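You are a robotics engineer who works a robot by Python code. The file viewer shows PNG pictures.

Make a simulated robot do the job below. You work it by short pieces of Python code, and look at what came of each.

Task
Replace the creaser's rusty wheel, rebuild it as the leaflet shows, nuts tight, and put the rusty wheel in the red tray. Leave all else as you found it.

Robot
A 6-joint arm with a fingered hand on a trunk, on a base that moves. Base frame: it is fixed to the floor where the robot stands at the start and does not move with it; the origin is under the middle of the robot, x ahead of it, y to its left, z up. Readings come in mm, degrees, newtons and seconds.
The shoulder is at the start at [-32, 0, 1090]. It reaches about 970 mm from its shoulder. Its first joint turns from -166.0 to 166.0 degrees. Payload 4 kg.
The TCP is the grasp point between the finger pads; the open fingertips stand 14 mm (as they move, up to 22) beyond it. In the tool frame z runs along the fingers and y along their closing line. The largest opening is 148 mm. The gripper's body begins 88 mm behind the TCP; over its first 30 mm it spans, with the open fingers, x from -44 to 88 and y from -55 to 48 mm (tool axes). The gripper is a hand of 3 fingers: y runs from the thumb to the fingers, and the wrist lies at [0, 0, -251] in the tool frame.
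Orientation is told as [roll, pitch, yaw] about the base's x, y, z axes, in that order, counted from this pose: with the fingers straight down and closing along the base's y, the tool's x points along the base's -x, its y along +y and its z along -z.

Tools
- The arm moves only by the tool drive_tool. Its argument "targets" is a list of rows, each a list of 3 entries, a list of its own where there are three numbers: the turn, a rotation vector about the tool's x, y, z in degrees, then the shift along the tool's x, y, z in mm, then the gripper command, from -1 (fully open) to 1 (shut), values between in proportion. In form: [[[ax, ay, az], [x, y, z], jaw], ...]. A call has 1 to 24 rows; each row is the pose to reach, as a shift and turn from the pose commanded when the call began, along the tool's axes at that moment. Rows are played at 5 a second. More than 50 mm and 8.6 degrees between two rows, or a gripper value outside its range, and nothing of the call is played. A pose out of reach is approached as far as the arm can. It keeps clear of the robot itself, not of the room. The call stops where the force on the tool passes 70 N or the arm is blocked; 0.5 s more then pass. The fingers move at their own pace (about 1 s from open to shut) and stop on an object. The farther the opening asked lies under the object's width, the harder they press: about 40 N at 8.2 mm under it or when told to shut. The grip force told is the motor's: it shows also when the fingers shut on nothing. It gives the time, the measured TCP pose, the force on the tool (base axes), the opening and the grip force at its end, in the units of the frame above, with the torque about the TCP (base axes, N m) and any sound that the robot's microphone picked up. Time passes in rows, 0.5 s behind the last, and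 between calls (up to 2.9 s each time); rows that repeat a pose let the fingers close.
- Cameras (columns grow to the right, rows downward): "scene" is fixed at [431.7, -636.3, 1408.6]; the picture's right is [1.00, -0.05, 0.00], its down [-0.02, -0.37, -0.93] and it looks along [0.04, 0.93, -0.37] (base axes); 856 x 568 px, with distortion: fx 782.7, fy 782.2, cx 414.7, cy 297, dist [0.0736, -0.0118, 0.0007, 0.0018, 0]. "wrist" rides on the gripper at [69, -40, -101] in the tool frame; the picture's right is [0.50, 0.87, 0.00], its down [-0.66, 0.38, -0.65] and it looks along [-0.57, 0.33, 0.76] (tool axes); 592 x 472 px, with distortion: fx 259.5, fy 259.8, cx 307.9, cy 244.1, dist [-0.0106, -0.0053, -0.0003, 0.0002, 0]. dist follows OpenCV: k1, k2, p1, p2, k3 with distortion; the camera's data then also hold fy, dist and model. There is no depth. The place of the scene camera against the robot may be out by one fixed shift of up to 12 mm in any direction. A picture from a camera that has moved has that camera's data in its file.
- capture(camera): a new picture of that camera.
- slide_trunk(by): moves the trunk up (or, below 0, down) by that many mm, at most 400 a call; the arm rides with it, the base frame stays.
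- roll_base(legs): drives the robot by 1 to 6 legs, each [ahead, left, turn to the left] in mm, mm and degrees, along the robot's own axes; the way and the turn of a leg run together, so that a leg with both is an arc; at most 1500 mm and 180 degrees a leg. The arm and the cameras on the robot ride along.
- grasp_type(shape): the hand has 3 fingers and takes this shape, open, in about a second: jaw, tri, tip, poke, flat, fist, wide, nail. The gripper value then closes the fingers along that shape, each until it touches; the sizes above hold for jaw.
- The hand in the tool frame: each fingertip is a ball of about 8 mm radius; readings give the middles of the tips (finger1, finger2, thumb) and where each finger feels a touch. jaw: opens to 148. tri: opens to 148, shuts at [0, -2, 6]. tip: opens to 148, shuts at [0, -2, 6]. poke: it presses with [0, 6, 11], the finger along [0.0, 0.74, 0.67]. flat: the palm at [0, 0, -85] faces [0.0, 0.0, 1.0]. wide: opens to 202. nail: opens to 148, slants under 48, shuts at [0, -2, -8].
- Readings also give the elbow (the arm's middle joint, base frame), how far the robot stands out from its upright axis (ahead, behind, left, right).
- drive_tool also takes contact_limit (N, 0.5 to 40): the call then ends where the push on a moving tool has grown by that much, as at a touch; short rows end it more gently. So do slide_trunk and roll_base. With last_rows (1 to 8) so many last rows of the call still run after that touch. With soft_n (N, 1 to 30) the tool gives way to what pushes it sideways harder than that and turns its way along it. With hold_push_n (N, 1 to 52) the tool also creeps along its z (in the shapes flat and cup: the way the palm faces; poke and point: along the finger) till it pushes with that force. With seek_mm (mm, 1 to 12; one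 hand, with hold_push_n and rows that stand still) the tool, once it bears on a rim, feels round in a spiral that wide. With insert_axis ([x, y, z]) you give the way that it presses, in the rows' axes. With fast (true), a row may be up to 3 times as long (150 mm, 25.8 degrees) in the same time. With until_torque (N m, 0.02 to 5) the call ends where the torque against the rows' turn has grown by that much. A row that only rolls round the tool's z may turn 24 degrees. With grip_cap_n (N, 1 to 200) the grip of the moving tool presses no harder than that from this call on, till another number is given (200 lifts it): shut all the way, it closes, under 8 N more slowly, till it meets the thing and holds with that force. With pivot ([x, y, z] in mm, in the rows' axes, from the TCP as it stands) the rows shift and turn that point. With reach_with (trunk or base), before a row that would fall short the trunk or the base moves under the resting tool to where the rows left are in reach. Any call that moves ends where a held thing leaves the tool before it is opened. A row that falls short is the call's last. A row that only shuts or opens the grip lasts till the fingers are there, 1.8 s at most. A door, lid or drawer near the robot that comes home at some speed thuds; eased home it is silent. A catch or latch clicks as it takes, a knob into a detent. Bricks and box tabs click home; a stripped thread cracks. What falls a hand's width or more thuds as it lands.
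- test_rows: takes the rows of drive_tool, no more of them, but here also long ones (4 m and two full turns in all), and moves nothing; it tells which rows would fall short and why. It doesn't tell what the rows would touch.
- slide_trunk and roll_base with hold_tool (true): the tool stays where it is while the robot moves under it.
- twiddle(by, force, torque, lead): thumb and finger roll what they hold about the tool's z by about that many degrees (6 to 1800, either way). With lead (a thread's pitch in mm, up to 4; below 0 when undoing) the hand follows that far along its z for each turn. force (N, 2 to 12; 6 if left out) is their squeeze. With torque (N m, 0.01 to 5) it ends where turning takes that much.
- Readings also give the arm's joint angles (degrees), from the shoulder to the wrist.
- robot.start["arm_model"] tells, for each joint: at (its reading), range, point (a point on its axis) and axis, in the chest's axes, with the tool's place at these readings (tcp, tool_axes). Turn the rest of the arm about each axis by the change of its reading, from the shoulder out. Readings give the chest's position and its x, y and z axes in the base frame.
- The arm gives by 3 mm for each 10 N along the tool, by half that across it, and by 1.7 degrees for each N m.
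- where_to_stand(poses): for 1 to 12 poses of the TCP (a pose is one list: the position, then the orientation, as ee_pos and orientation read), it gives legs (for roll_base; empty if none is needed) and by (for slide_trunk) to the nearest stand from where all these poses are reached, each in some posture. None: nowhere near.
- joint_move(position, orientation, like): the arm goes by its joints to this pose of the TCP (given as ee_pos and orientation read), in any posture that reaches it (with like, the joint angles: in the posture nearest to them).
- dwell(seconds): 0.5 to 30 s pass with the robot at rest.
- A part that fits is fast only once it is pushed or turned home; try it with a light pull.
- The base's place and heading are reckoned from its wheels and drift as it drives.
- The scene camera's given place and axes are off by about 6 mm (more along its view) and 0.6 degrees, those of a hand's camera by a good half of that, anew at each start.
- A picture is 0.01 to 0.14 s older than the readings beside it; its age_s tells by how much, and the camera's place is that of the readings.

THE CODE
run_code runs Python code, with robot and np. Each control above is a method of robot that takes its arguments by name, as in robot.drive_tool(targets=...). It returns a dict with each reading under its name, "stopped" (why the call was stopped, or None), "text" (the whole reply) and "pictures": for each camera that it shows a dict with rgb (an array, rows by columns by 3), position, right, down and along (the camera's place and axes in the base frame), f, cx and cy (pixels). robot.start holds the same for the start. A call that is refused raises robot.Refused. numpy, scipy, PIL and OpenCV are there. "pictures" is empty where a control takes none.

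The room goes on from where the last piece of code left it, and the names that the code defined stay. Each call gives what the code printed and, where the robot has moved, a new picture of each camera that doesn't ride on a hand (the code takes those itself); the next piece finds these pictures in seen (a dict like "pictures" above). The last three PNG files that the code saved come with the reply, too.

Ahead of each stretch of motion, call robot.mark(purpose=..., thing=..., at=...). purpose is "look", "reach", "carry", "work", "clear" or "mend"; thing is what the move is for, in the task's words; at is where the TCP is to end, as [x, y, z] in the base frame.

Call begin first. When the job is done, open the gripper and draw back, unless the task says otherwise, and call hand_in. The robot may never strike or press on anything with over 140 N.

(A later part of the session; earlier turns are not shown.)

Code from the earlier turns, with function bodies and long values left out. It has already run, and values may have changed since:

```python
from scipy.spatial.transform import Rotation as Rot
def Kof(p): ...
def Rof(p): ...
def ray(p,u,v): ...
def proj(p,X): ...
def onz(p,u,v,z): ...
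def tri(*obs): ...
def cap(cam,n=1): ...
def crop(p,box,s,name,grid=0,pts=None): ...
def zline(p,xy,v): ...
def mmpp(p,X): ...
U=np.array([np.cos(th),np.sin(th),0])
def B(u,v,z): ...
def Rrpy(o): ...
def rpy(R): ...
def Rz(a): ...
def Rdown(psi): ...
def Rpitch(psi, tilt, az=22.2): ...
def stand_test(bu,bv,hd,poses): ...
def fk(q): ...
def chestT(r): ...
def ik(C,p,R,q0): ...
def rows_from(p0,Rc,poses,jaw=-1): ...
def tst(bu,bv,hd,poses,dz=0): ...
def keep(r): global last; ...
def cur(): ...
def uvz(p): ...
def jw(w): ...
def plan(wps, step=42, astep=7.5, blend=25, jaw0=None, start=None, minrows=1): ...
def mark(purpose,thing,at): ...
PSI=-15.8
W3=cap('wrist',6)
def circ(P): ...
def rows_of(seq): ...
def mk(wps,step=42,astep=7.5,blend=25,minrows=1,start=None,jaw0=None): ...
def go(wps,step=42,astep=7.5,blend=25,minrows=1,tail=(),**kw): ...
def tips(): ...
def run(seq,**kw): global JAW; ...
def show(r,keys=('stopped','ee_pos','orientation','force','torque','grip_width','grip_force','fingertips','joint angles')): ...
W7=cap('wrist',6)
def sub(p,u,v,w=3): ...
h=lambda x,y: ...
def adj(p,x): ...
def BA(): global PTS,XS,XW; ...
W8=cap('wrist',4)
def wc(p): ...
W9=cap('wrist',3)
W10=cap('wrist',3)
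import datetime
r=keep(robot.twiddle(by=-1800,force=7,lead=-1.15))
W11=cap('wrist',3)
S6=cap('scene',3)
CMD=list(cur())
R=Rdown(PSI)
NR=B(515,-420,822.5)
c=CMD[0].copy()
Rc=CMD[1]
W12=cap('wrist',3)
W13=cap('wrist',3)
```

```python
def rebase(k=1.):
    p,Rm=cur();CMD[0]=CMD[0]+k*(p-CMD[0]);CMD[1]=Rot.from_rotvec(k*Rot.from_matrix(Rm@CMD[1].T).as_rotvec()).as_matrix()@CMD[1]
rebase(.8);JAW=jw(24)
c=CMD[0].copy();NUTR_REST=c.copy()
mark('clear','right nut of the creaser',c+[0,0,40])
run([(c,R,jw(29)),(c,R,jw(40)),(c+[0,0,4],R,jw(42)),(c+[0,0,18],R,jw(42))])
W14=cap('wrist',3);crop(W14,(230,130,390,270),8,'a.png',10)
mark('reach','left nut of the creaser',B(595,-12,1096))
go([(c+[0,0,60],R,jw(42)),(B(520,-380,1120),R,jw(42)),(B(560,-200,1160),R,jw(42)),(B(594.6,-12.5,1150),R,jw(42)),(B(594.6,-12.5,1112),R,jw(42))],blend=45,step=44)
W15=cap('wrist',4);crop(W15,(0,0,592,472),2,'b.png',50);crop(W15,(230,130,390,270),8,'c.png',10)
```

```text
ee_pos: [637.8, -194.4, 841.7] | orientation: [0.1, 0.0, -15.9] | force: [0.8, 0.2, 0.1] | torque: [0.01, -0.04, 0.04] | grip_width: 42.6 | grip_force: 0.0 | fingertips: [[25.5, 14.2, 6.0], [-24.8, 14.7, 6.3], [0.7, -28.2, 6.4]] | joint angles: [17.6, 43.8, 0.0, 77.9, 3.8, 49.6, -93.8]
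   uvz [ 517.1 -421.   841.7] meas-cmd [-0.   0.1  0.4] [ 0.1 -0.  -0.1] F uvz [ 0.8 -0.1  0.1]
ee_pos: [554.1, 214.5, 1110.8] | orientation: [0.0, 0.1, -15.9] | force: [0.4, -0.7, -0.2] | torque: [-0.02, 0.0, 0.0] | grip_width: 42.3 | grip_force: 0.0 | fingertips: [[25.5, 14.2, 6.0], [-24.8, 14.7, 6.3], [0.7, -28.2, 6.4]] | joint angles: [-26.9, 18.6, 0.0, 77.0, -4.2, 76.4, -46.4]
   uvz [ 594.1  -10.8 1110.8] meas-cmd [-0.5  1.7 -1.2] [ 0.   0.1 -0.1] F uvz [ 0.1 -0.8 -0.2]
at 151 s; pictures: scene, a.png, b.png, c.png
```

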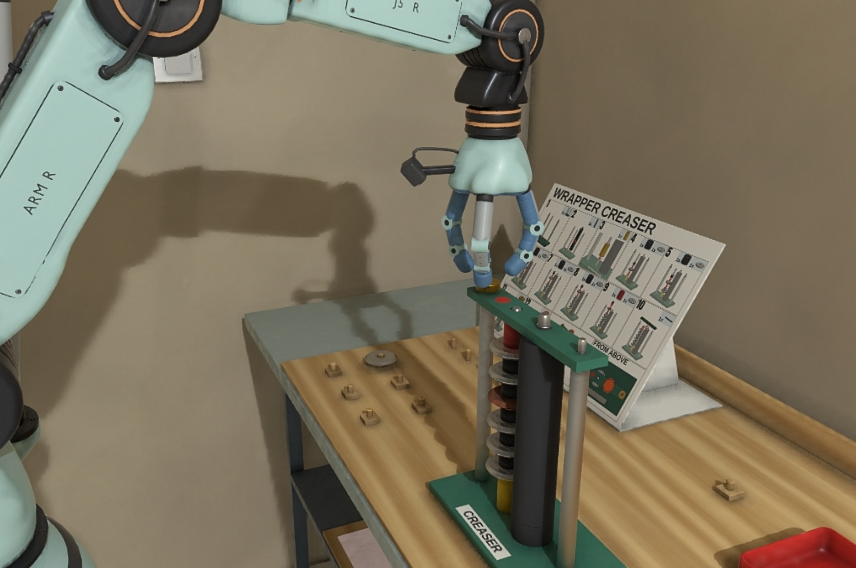

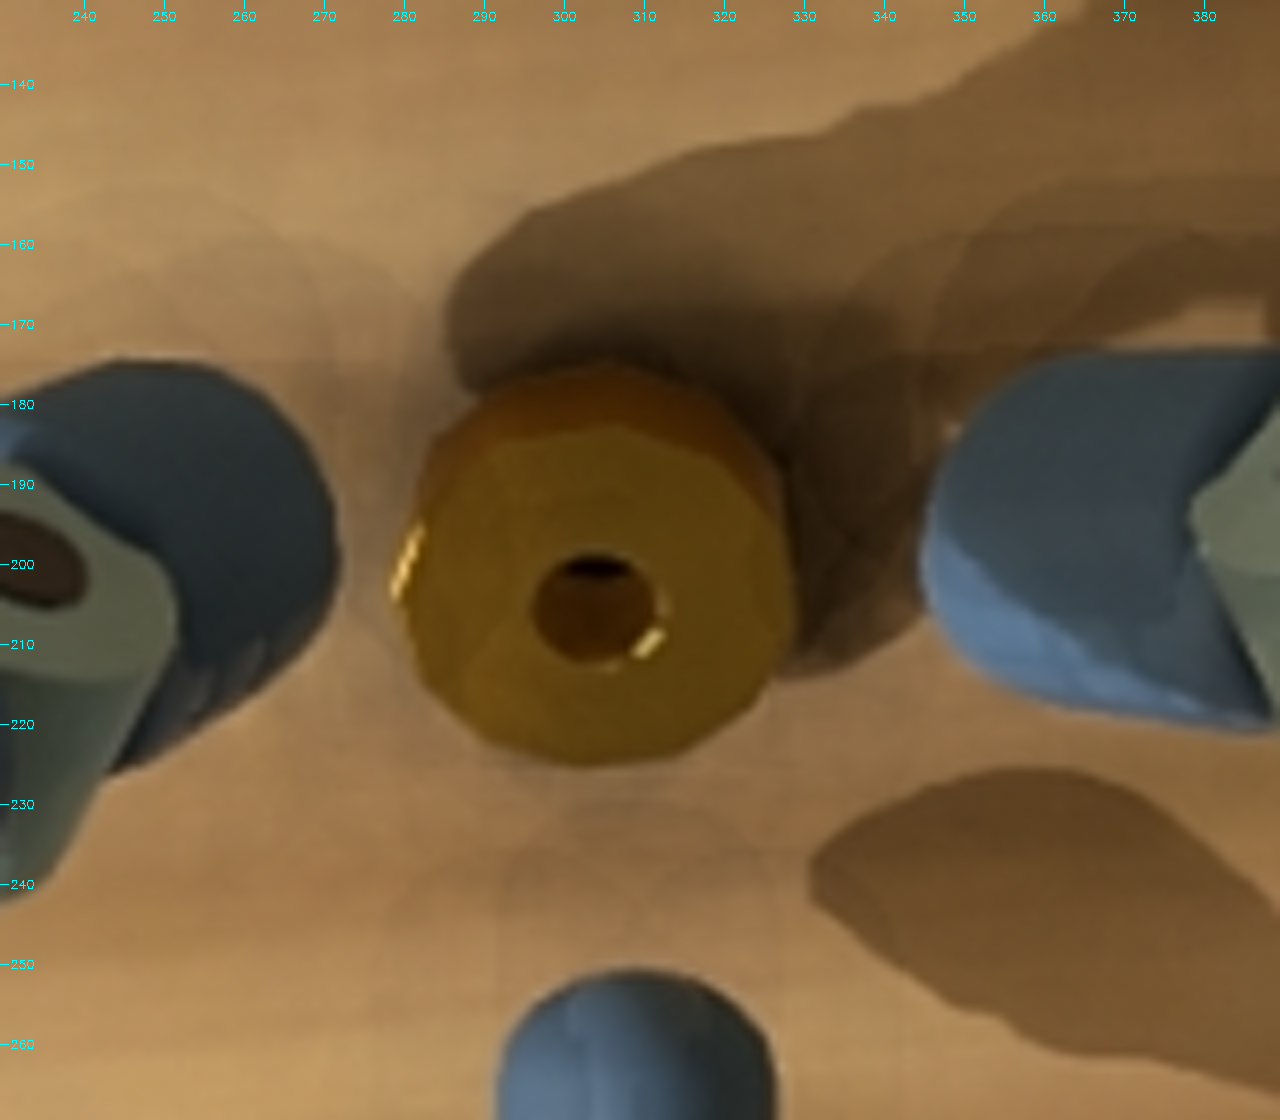

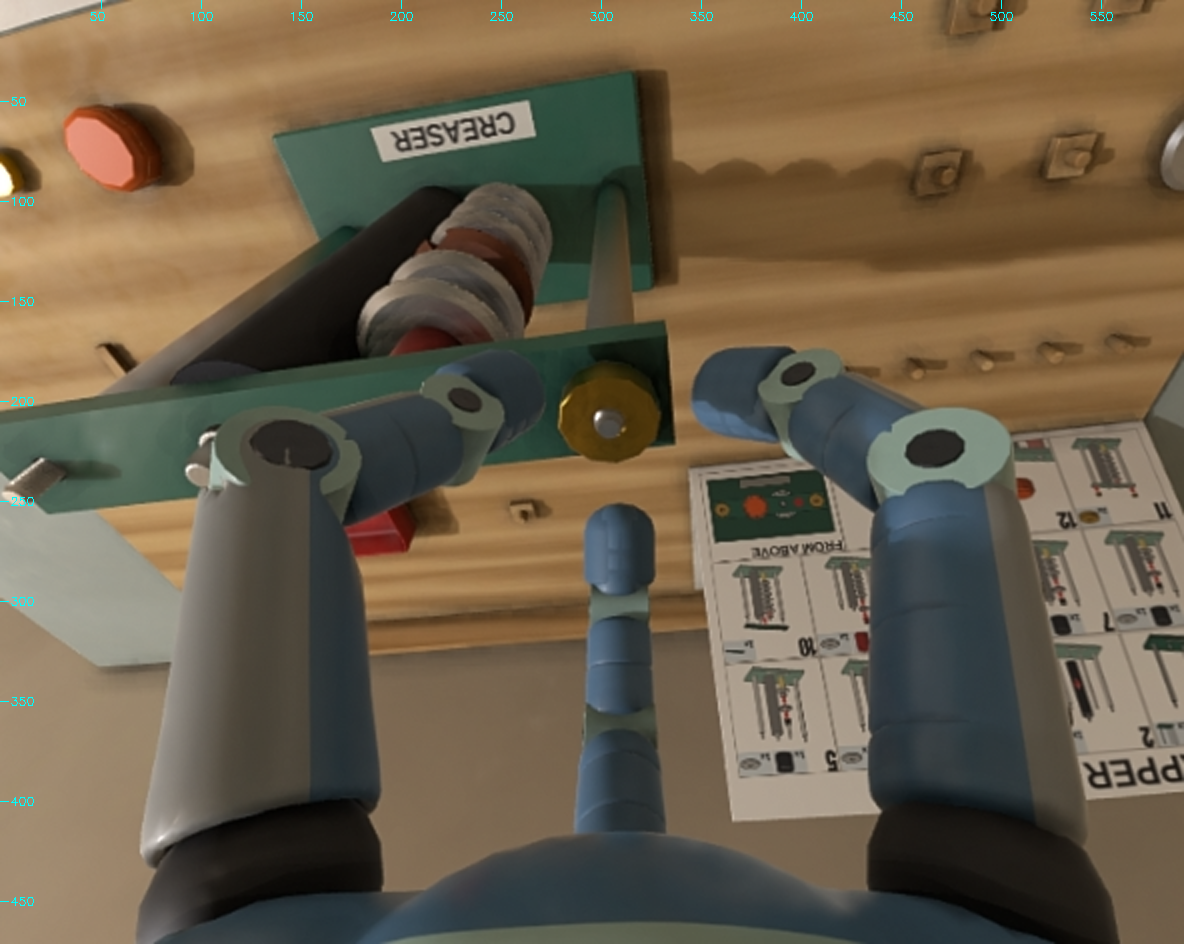

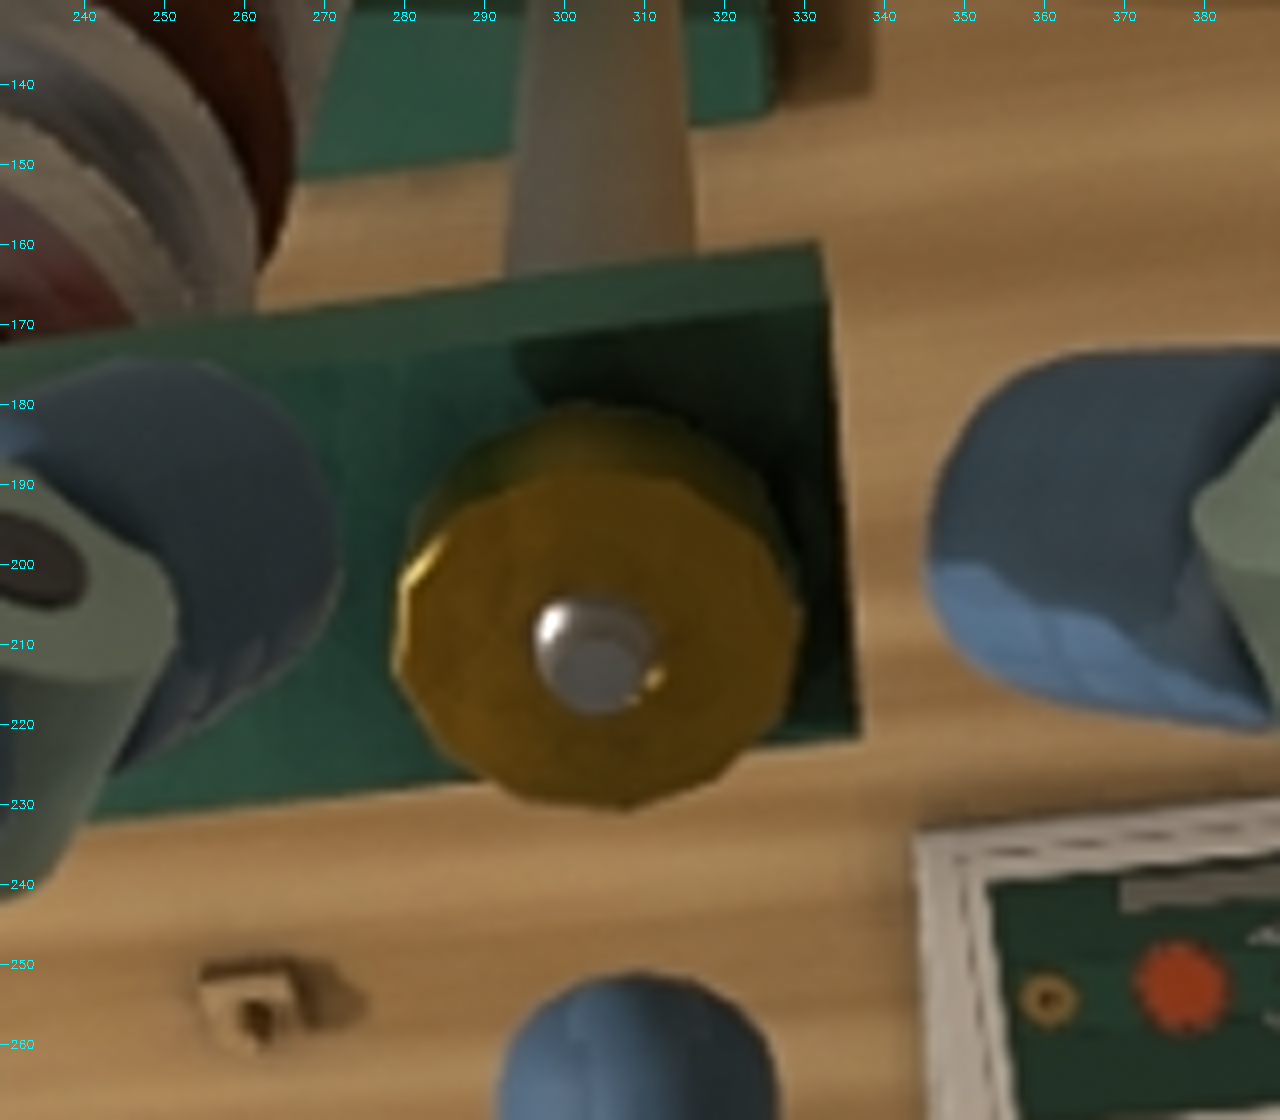

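```python
print('nutR rest',uvz(onz(wc(W14),303.8,205.3,817.7)))
print('studR',uvz(onz(wc(W8),306.3,215.3,1094)),uvz(onz(wc(W9),310,231.7,1094)),uvz(onz(wc(W10),307.9,230.2,1094)),uvz(onz(wc(W7),308.3,176.8,1094)))
sl=onz(wc(W15),304.2,214,1094);print('studL',uvz(sl))
SL=uvz(sl)
go([(B(SL[0]+.6,SL[1]-.3,1103),R,jw(42)),(B(SL[0]+.6,SL[1]-.3,1091),R,jw(42))],step=3.5,contact_limit=2.5)
c=CMD[0].copy()
run([(c,R,1),(c,R,1)],grip_cap_n=10);tips()
W16=cap('wrist',3);crop(W16,(230,150,390,290),8,'a.png',10)
```

```text
nutR rest [ 515.6 -421.7  817.7]
studR [ 591.6 -196.7 1094. ] [ 592.6 -196.5 1094. ] [ 592.7 -197.  1094. ] [ 592.7 -197.1 1094. ]
studL [ 595.4  -13.  1094. ]
ee_pos: [555.5, 214.4, 1096.0] | orientation: [0.1, 0.1, -15.9] | force: [-0.4, -0.4, 0.4] | torque: [-0.03, 0.01, 0.02] | grip_width: 42.7 | grip_force: 0.0 | fingertips: [[25.5, 14.2, 6.0], [-24.8, 14.7, 6.3], [0.7, -28.2, 6.4]] | joint angles: [-26.6, 19.2, 0.0, 78.4, -4.1, 74.2, -46.6]
   > touch: [-, -, [-2.1, -31.1, 14.0]]
   > stopped in row 8: the force on the tool changed by as much as was asked; the commanded pose now lies on the row's line, as far along as the tool got
   uvz [ 595.3  -11.4 1096. ] meas-cmd [-0.7  1.9  0. ] [ 0.1  0.1 -0.1] F uvz [-0.5 -0.2  0.4]
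ee_pos: [555.6, 214.2, 1095.6] | orientation: [0.1, 0.1, -15.9] | force: [-0.1, 0.2, 0.3] | torque: [0.0, 0.01, 0.04] | grip_width: 25.6 | grip_force: 10.6 | fingertips: [[16.4, 9.0, 5.0], [-15.9, 9.5, 5.2], [1.0, -21.2, 4.9]] | joint angles: [-26.6, 19.2, 0.0, 78.5, -4.1, 74.1, -46.6]
   > mean force: [0.0, -0.06, 0.66]
   > touch: [[10.1, 6.1, 4.8], [-11.5, 5.9, 5.0], [1.0, -15.8, 6.3]]
   uvz [ 595.3  -11.6 1095.6] meas-cmd [-0.7  1.7 -0.4] [ 0.1  0.1 -0.1] F uvz [-0.   0.2  0.3]
   tips centre uvz [ 594.2  -12.9 1090.6] r 19.5 z [1090.6 1090.4 1090.7]
at 154 s; pictures: scene, a.png
```

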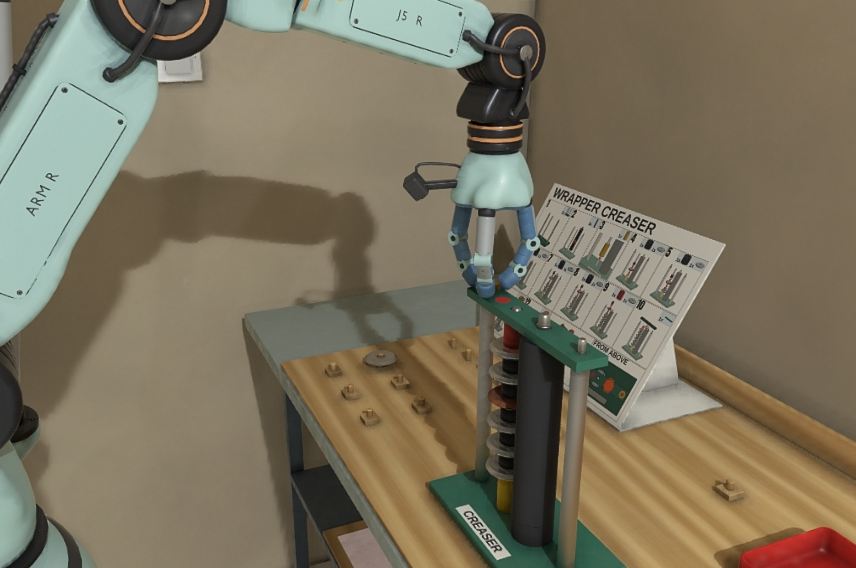

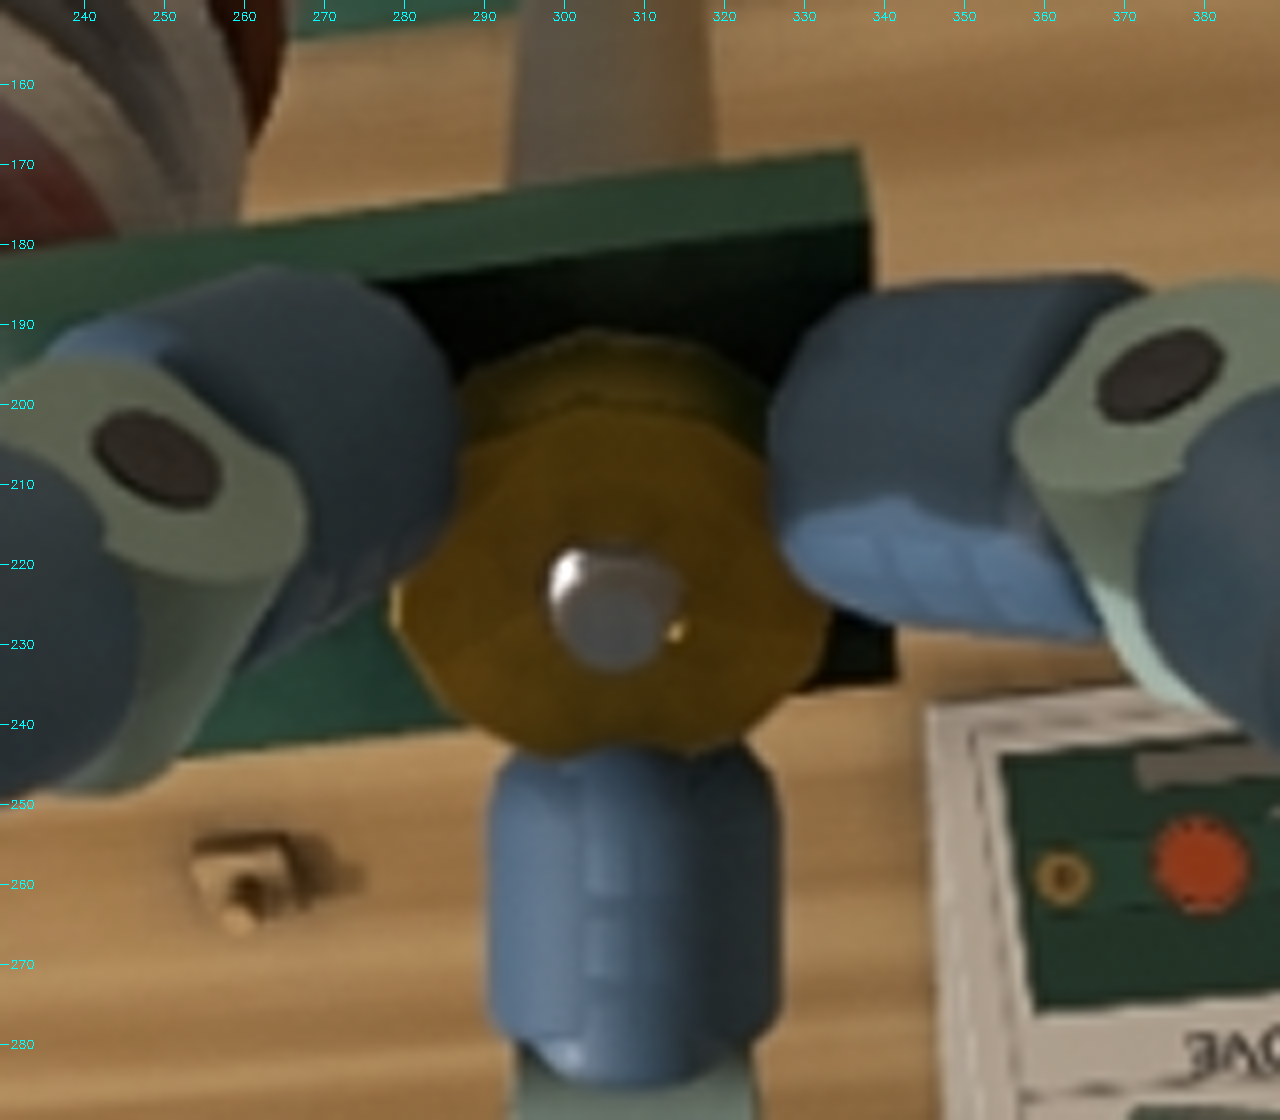

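```python
print('studL',uvz(onz(wc(W16),306.2,228.5,1094)))
mark('work','left nut of the creaser',B(595,-12.5,1104))
r=keep(robot.twiddle(by=-1800,force=9,lead=-1.15));tips()
W17=cap('wrist',3);crop(W17,(230,150,390,290),8,'b.png',10)
S6=cap('scene',3);crop(S6,(430,220,560,340),8,'c.png',10)
```

```text
studL [ 595.2  -12.5 1094. ]
ee_pos: [555.1, 212.0, 1098.3] | orientation: [0.4, -0.6, 83.7] | force: [0.8, -0.5, 0.1] | torque: [-0.01, -0.01, -0.04] | grip_width: 35.4 | grip_force: 0.1 | fingertips: [[22.6, 12.2, 6.6], [-22.9, 12.7, 6.3], [0.1, -25.3, 6.0]] | joint angles: [-26.2, 18.8, 0.0, 78.5, -3.5, 74.4, -146.7]
   > mean force: [0.12, 0.03, -0.48]
   > fingers rolled: -1000.0
   > strokes: 7
   tips centre uvz [ 593.8  -12.9 1092. ] r 25.7 z [1091.5 1092.3 1092.1]
at 225 s; pictures: scene, b.png, c.png
```

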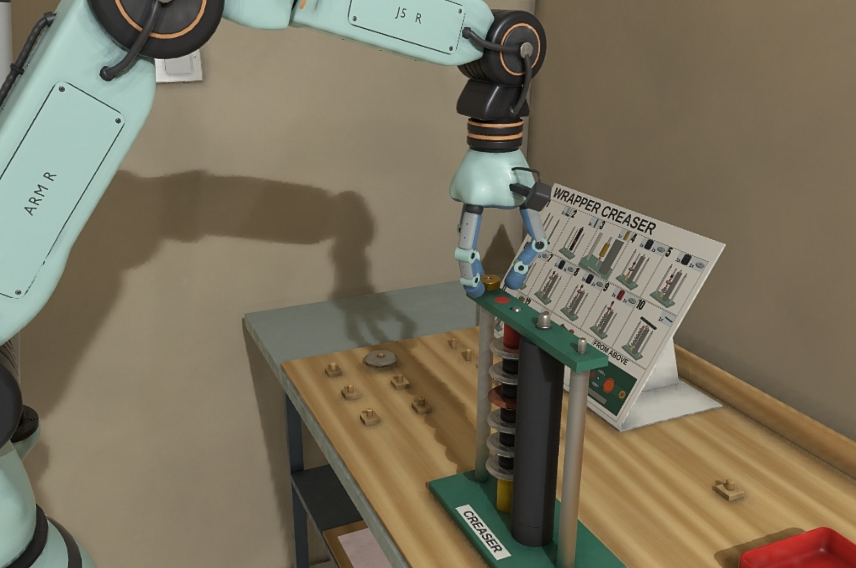

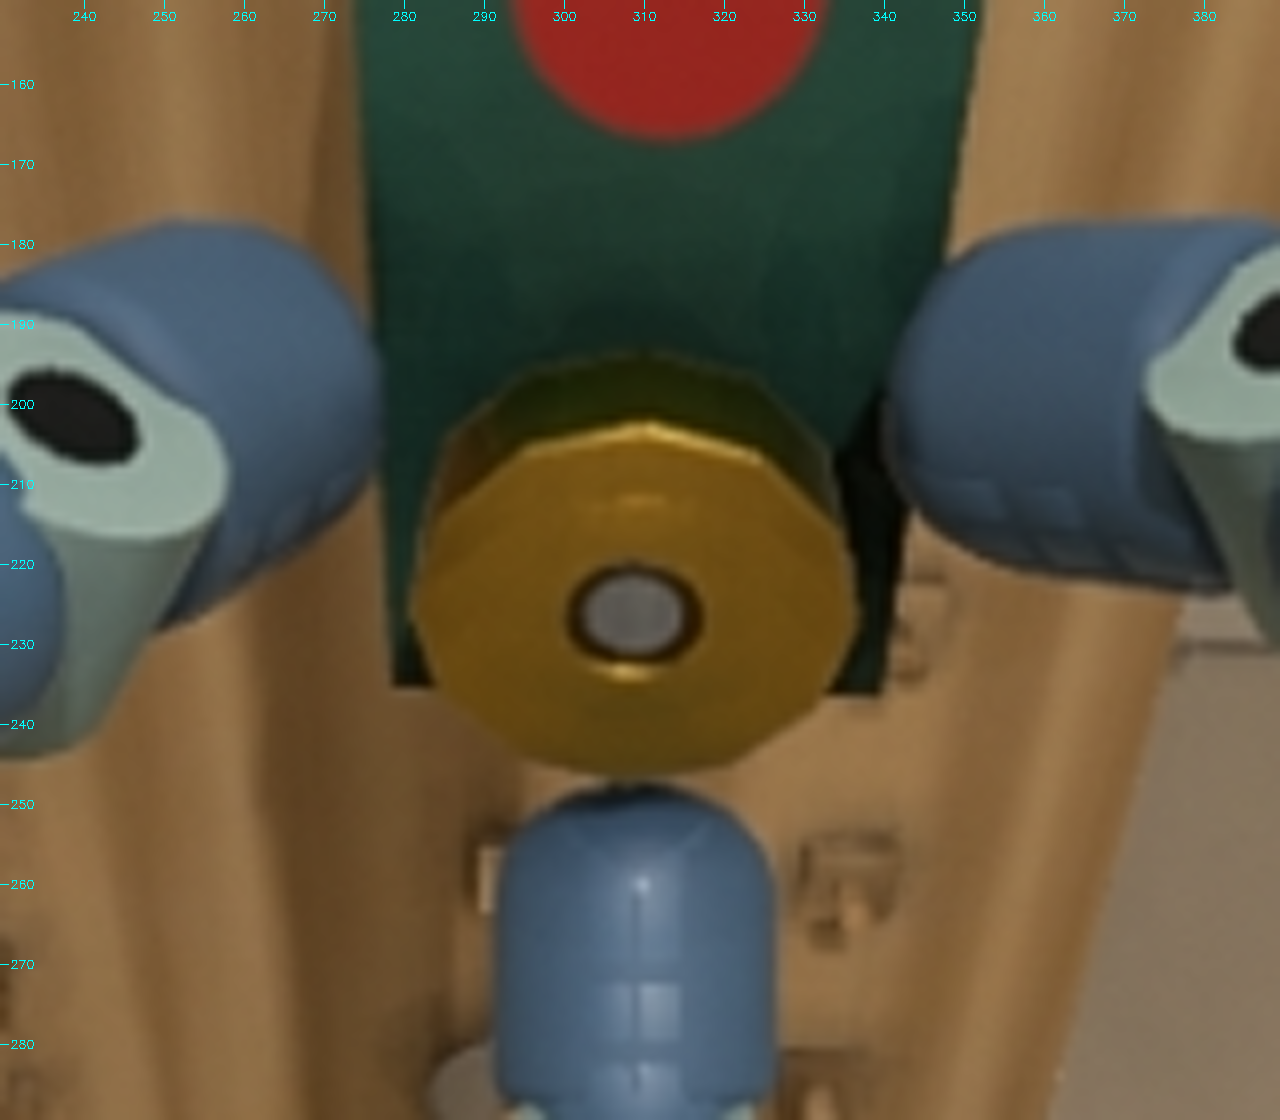

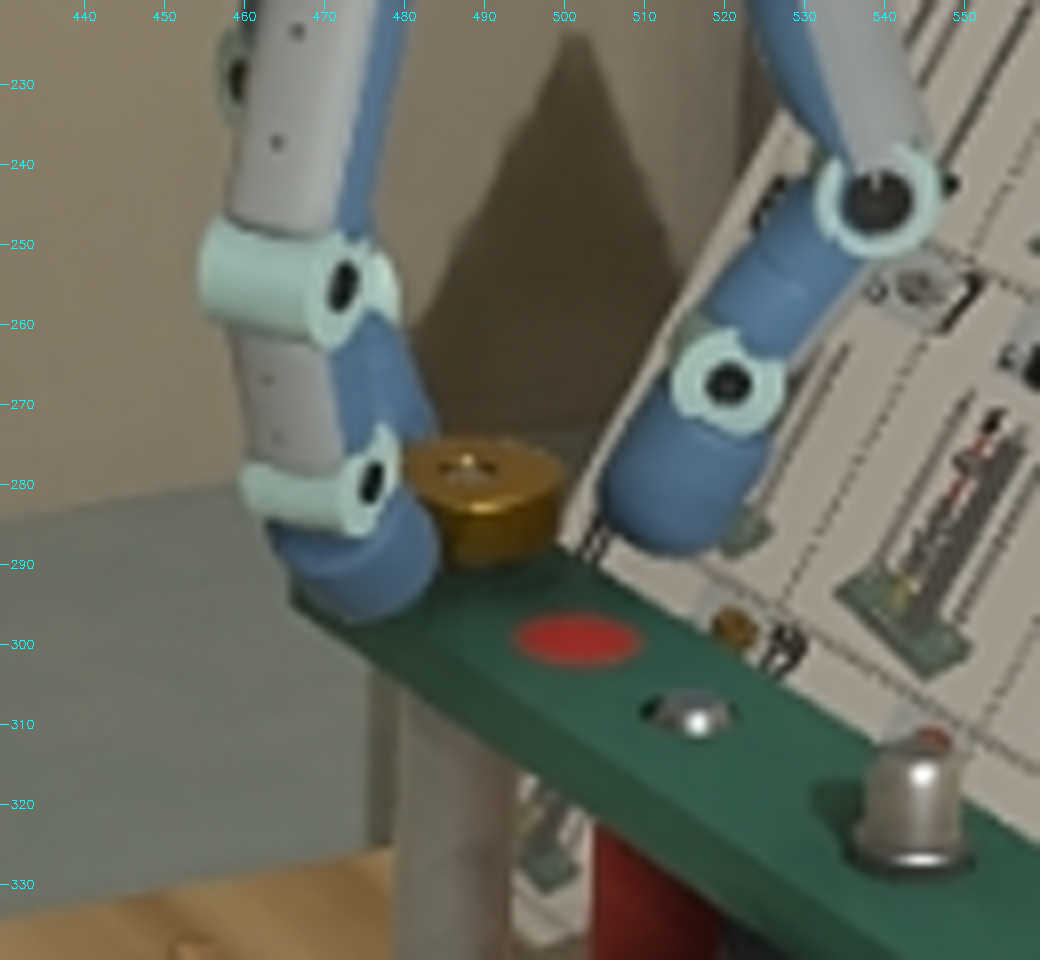

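```python
r=keep(robot.twiddle(by=-1000,force=7,lead=-1.1));tips()
W17=cap('wrist',3);crop(W17,(230,150,390,290),8,'b.png',10)
S6=cap('scene',3);crop(S6,(430,220,560,340),8,'c.png',10)
```

```text
ee_pos: [554.9, 211.3, 1106.1] | orientation: [0.7, 0.2, 83.7] | force: [0.4, -0.2, -0.7] | torque: [-0.01, 0.0, 0.0] | grip_width: 21.9 | grip_force: 7.3 | fingertips: [[14.9, 9.2, 6.3], [-16.4, 9.0, 5.8], [-0.4, -20.0, 6.3]] | joint angles: [-26.5, 19.0, 0.0, 77.2, -3.9, 76.4, -146.5]
   > touch: [[11.4, 5.6, 5.9], [-11.8, 4.9, 6.1], [-0.2, -13.9, 6.0]]
   > fingers rolled: -540.0
   > strokes: 4
   > stopped: it has come off its thread and is still held
   tips centre uvz [ 594.9  -14.  1100. ] r 18.8 z [1100.  1100.4 1099.6]
at 267 s; pictures: scene, b.png, c.png
```

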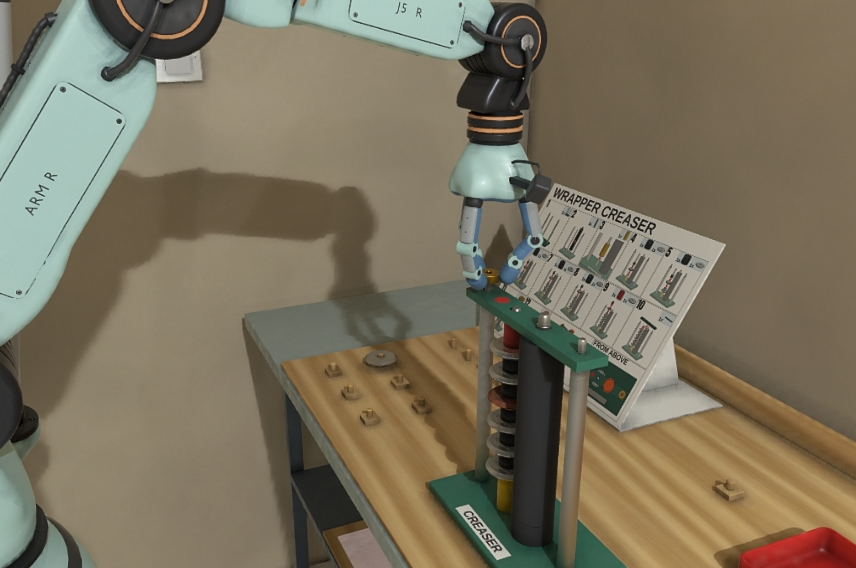

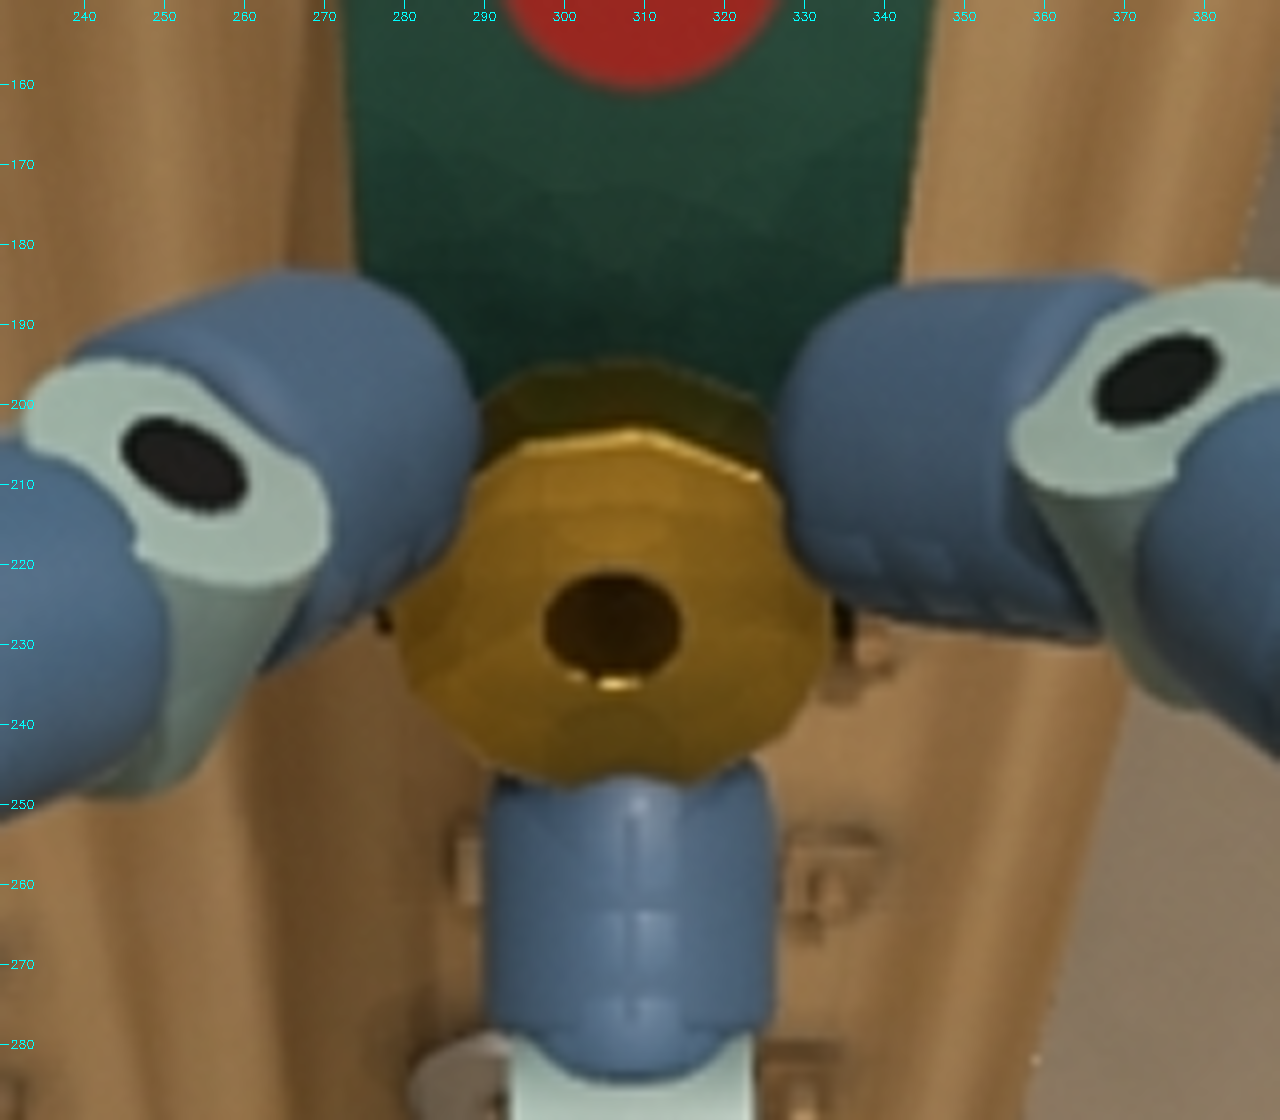

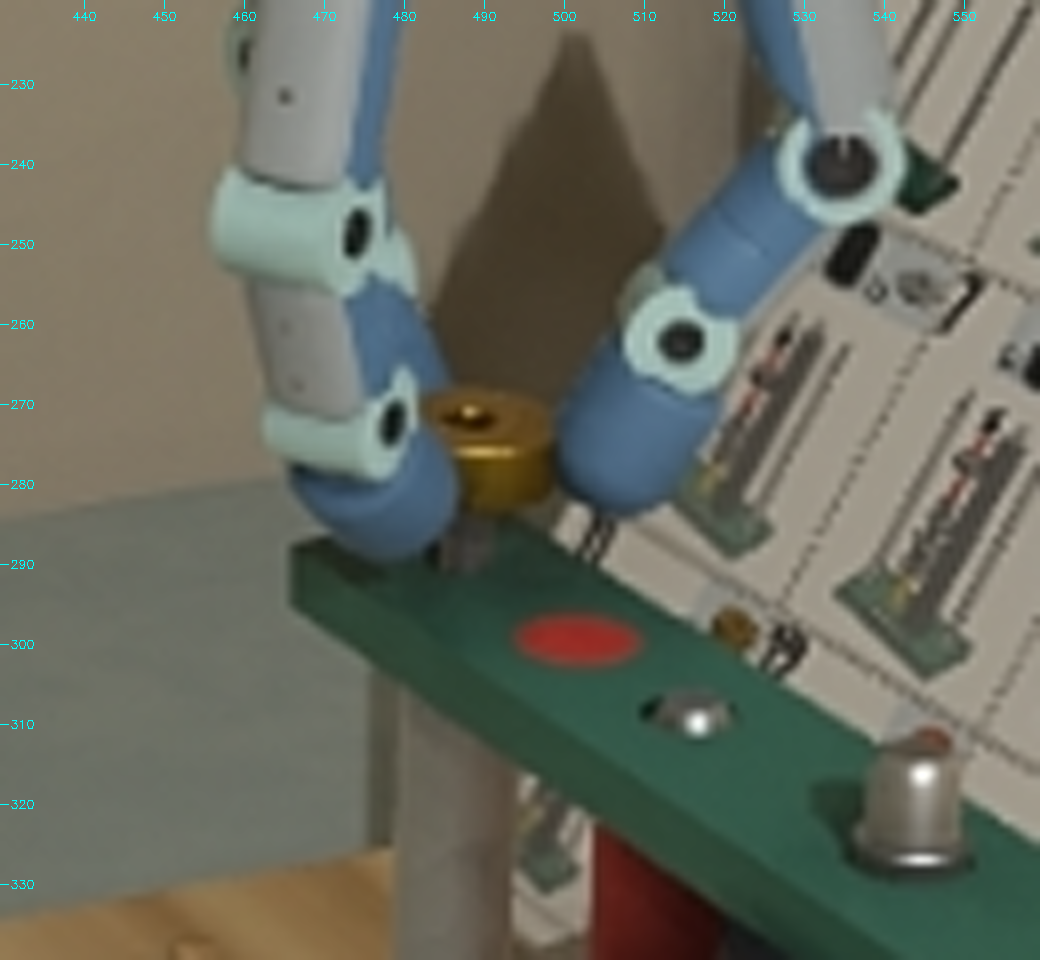

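```python
NUTL_OFF=dict(pose=cur(),W=W17)
CMD=list(cur());JAW=1
mark('carry','left nut of the creaser',B(485,55,823))
c=CMD[0].copy();Rc=CMD[1]
go([(c+[0,0,12],Rc,1),(c+[0,0,35],Rc,1),(B(500,55,1125),Rdown(50),1),(B(485,55,1000),Rdown(15),1),(B(485,55,836),R,1)],blend=35,step=42,grip_cap_n=10)
W18=cap('wrist',3);crop(W18,(0,0,592,472),2,'a.png',50)
rebase(.6)
go([(np.r_[CMD[0][:2],815],R,1)],step=4,contact_limit=2.5);tips()
```

```text
ee_pos: [428.8, 233.5, 831.4] | orientation: [0.3, 0.2, -15.9] | force: [0.0, -0.8, -0.3] | torque: [-0.02, -0.02, 0.0] | grip_width: 22.1 | grip_force: 10.0 | fingertips: [[15.1, 9.8, 4.9], [-16.4, 9.0, 5.8], [-0.4, -20.0, 6.3]] | joint angles: [-33.8, 28.5, 0.0, 116.0, -10.2, 28.3, -31.7]
   > touch: [[11.3, 5.2, 4.9], [-12.4, 5.0, 5.6], [0.3, -14.1, 6.3]]
   uvz [485.2  54.2 831.4] meas-cmd [ 0.2 -0.8 -4.6] [ 0.3  0.1 -0.1] F uvz [-0.3 -0.7 -0.3]
ee_pos: [428.5, 234.9, 823.3] | orientation: [0.2, 0.2, -15.7] | force: [-0.4, -0.1, 0.0] | torque: [-0.03, 0.01, -0.01] | grip_width: 23.1 | grip_force: 9.8 | fingertips: [[15.1, 9.8, 4.9], [-16.4, 9.0, 5.8], [-0.4, -20.0, 6.3]] | joint angles: [-33.8, 29.5, 0.0, 116.0, -10.7, 27.2, -31.2]
   > touch: [[11.5, 4.9, 4.8], [-12.1, 5.6, 5.5], [-0.6, -15.0, 5.9]]
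   > stopped in row 6: the force on the tool changed by as much as was asked; the commanded pose now lies on the row's line, as far along as the tool got
   uvz [485.5  55.6 823.3] meas-cmd [0.3 1.1 0. ] [0.2 0.1 0.1] F uvz [-0.4  0.1  0. ]
   tips centre uvz [485.1  54.5 817.6] r 18.9 z [818.5 817.5 816.9]
at 272 s; pictures: scene, a.png
```

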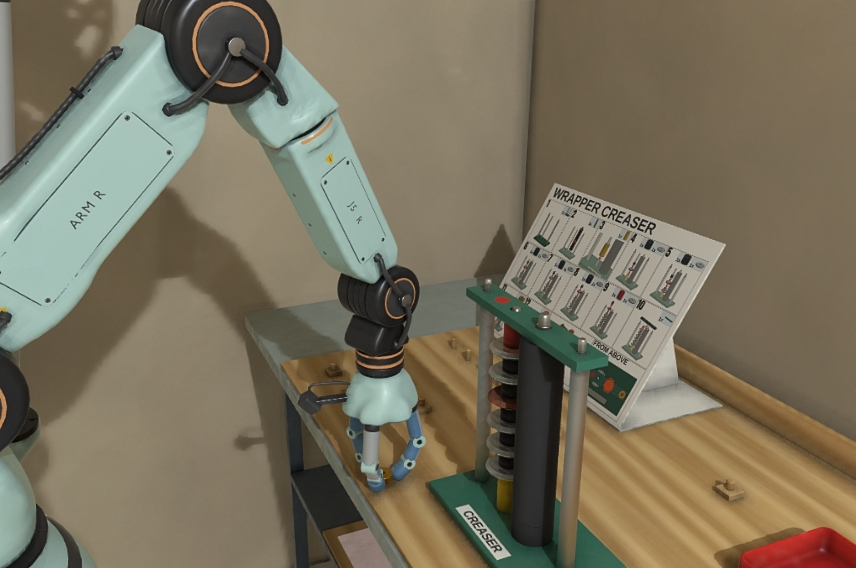

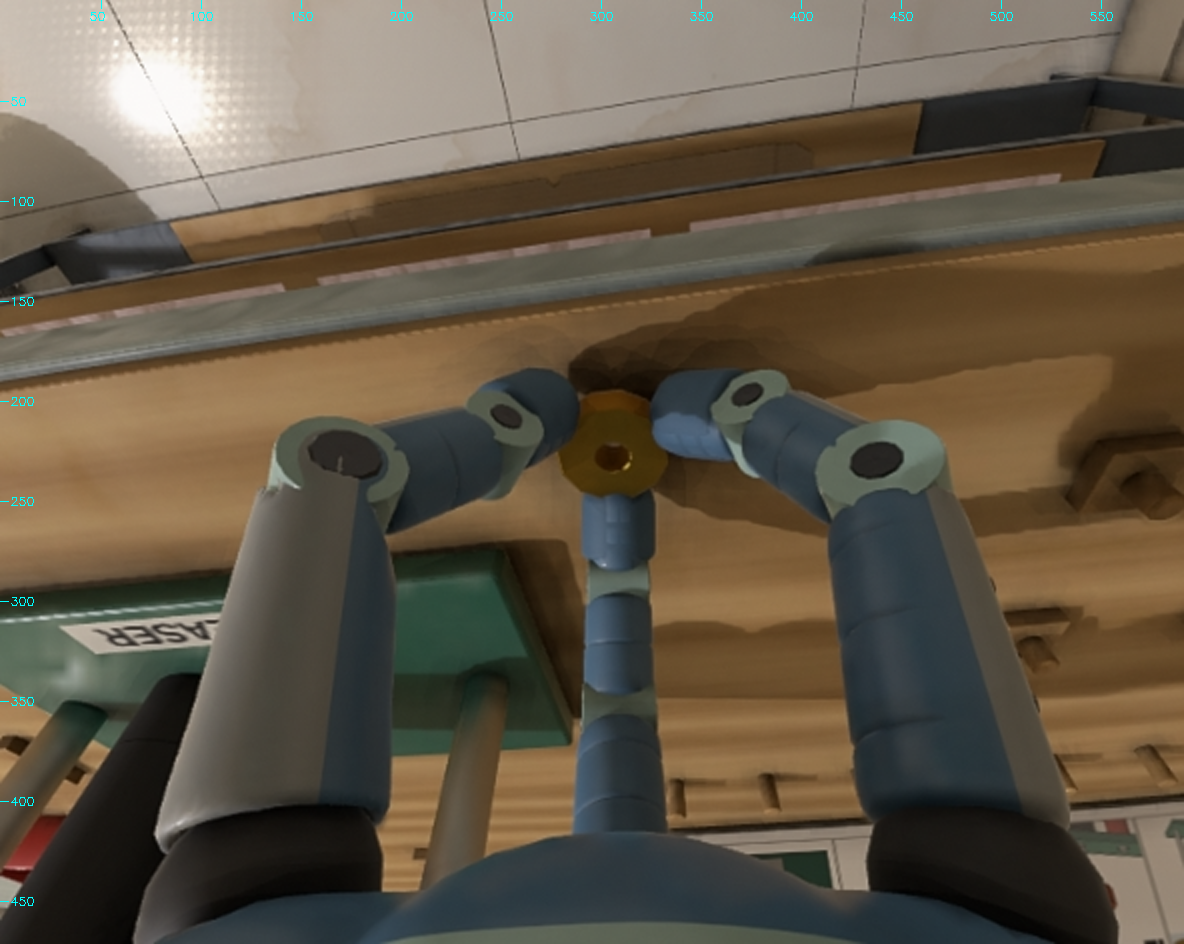

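```python
def zray(p,u,v,uu):   # height where the ray meets the vertical plane u=uu
    o,d=ray(p,u,v);t=(uu-o@U)/(d@U);return uvz(o+t*d)
print('roller top',zray(wc(W3),311,135.5,570),'plate bottom/top edge',zray(wc(W16),337,168,577.2),zray(wc(W16),338.5,177,577.2),zray(wc(W9),271.7,181,574.7),zray(wc(W9),270,189.7,574.7))
rebase(.6);JAW=jw(24)
c=CMD[0].copy();NUTL_REST=c.copy()
mark('clear','left nut of the creaser',c+[0,0,40])
run([(c,R,jw(29)),(c,R,jw(40)),(c+[0,0,4],R,jw(42)),(c+[0,0,18],R,jw(42))])
W19=cap('wrist',3);crop(W19,(230,130,390,270),8,'a.png',10)
PSP=-68.6;RP=Rdown(PSP)
mark('reach','top plate of the creaser',B(604,-105,1084))
go([(c+[0,0,70],R,jw(50)),(B(490,50,1130),Rdown(-35),jw(110)),(B(560,-40,1165),Rdown(-55),-1),(B(604,-105,1150),RP,-1)],blend=45,step=44)
keep(robot.grasp_type(shape='jaw'));JAW=-1
W20=cap('wrist',4);crop(W20,(0,0,592,472),2,'b.png',50)
```

```text
roller top [ 570.  -128.1 1071. ] plate bottom/top edge [ 577.2    6.2 1069.5] [ 577.2    6.  1079.5] [ 574.7 -214.6 1069.4] [ 574.7 -214.5 1078.8]
ee_pos: [426.3, 234.0, 842.9] | orientation: [-0.2, 0.1, -15.7] | force: [0.1, -0.5, -0.5] | torque: [0.0, 0.0, 0.01] | grip_width: 41.6 | grip_force: 0.1 | fingertips: [[24.9, 14.5, 5.9], [-24.2, 14.4, 5.8], [-0.2, -29.0, 5.9]] | joint angles: [-34.3, 27.1, 0.0, 116.0, -10.7, 29.9, -31.0]
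   uvz [483.1  55.6 842.9] meas-cmd [-2.2  0.4  1.6] [-0.2  0.2  0.1] F uvz [-0.1 -0.5 -0.5]
ee_pos: [597.0, 134.0, 1154.2] | orientation: [0.1, -0.2, -68.6] | force: [0.3, 0.2, 0.4] | torque: [0.0, 0.0, 0.01] | grip_width: 147.4 | grip_force: 0.0 | fingertips: [[71.1, 40.3, 5.6], [-70.9, 40.7, 5.8], [-0.2, -82.4, 5.9]] | joint angles: [-17.1, 19.6, 0.0, 67.4, -2.9, 84.2, -4.2]
   uvz [ 603.4 -101.5 1154.2] meas-cmd [-0.6  3.5  4.2] [-0.1 -0.2  0. ] F uvz [0.4 0.1 0.4]
ee_pos: [597.3, 134.0, 1154.1] | orientation: [0.2, -0.3, -68.5] | force: [0.0, 0.0, 0.5] | torque: [0.01, -0.03, 0.01] | grip_width: 147.4 | grip_force: 0.1 | fingertips: [[71.1, 40.3, 5.6], [-70.9, 40.7, 5.8], [-0.2, -82.4, 5.9]] | joint angles: [-17.1, 19.6, 0.0, 67.4, -2.9, 84.1, -4.2]
at 278 s; pictures: scene, a.png, b.png
```

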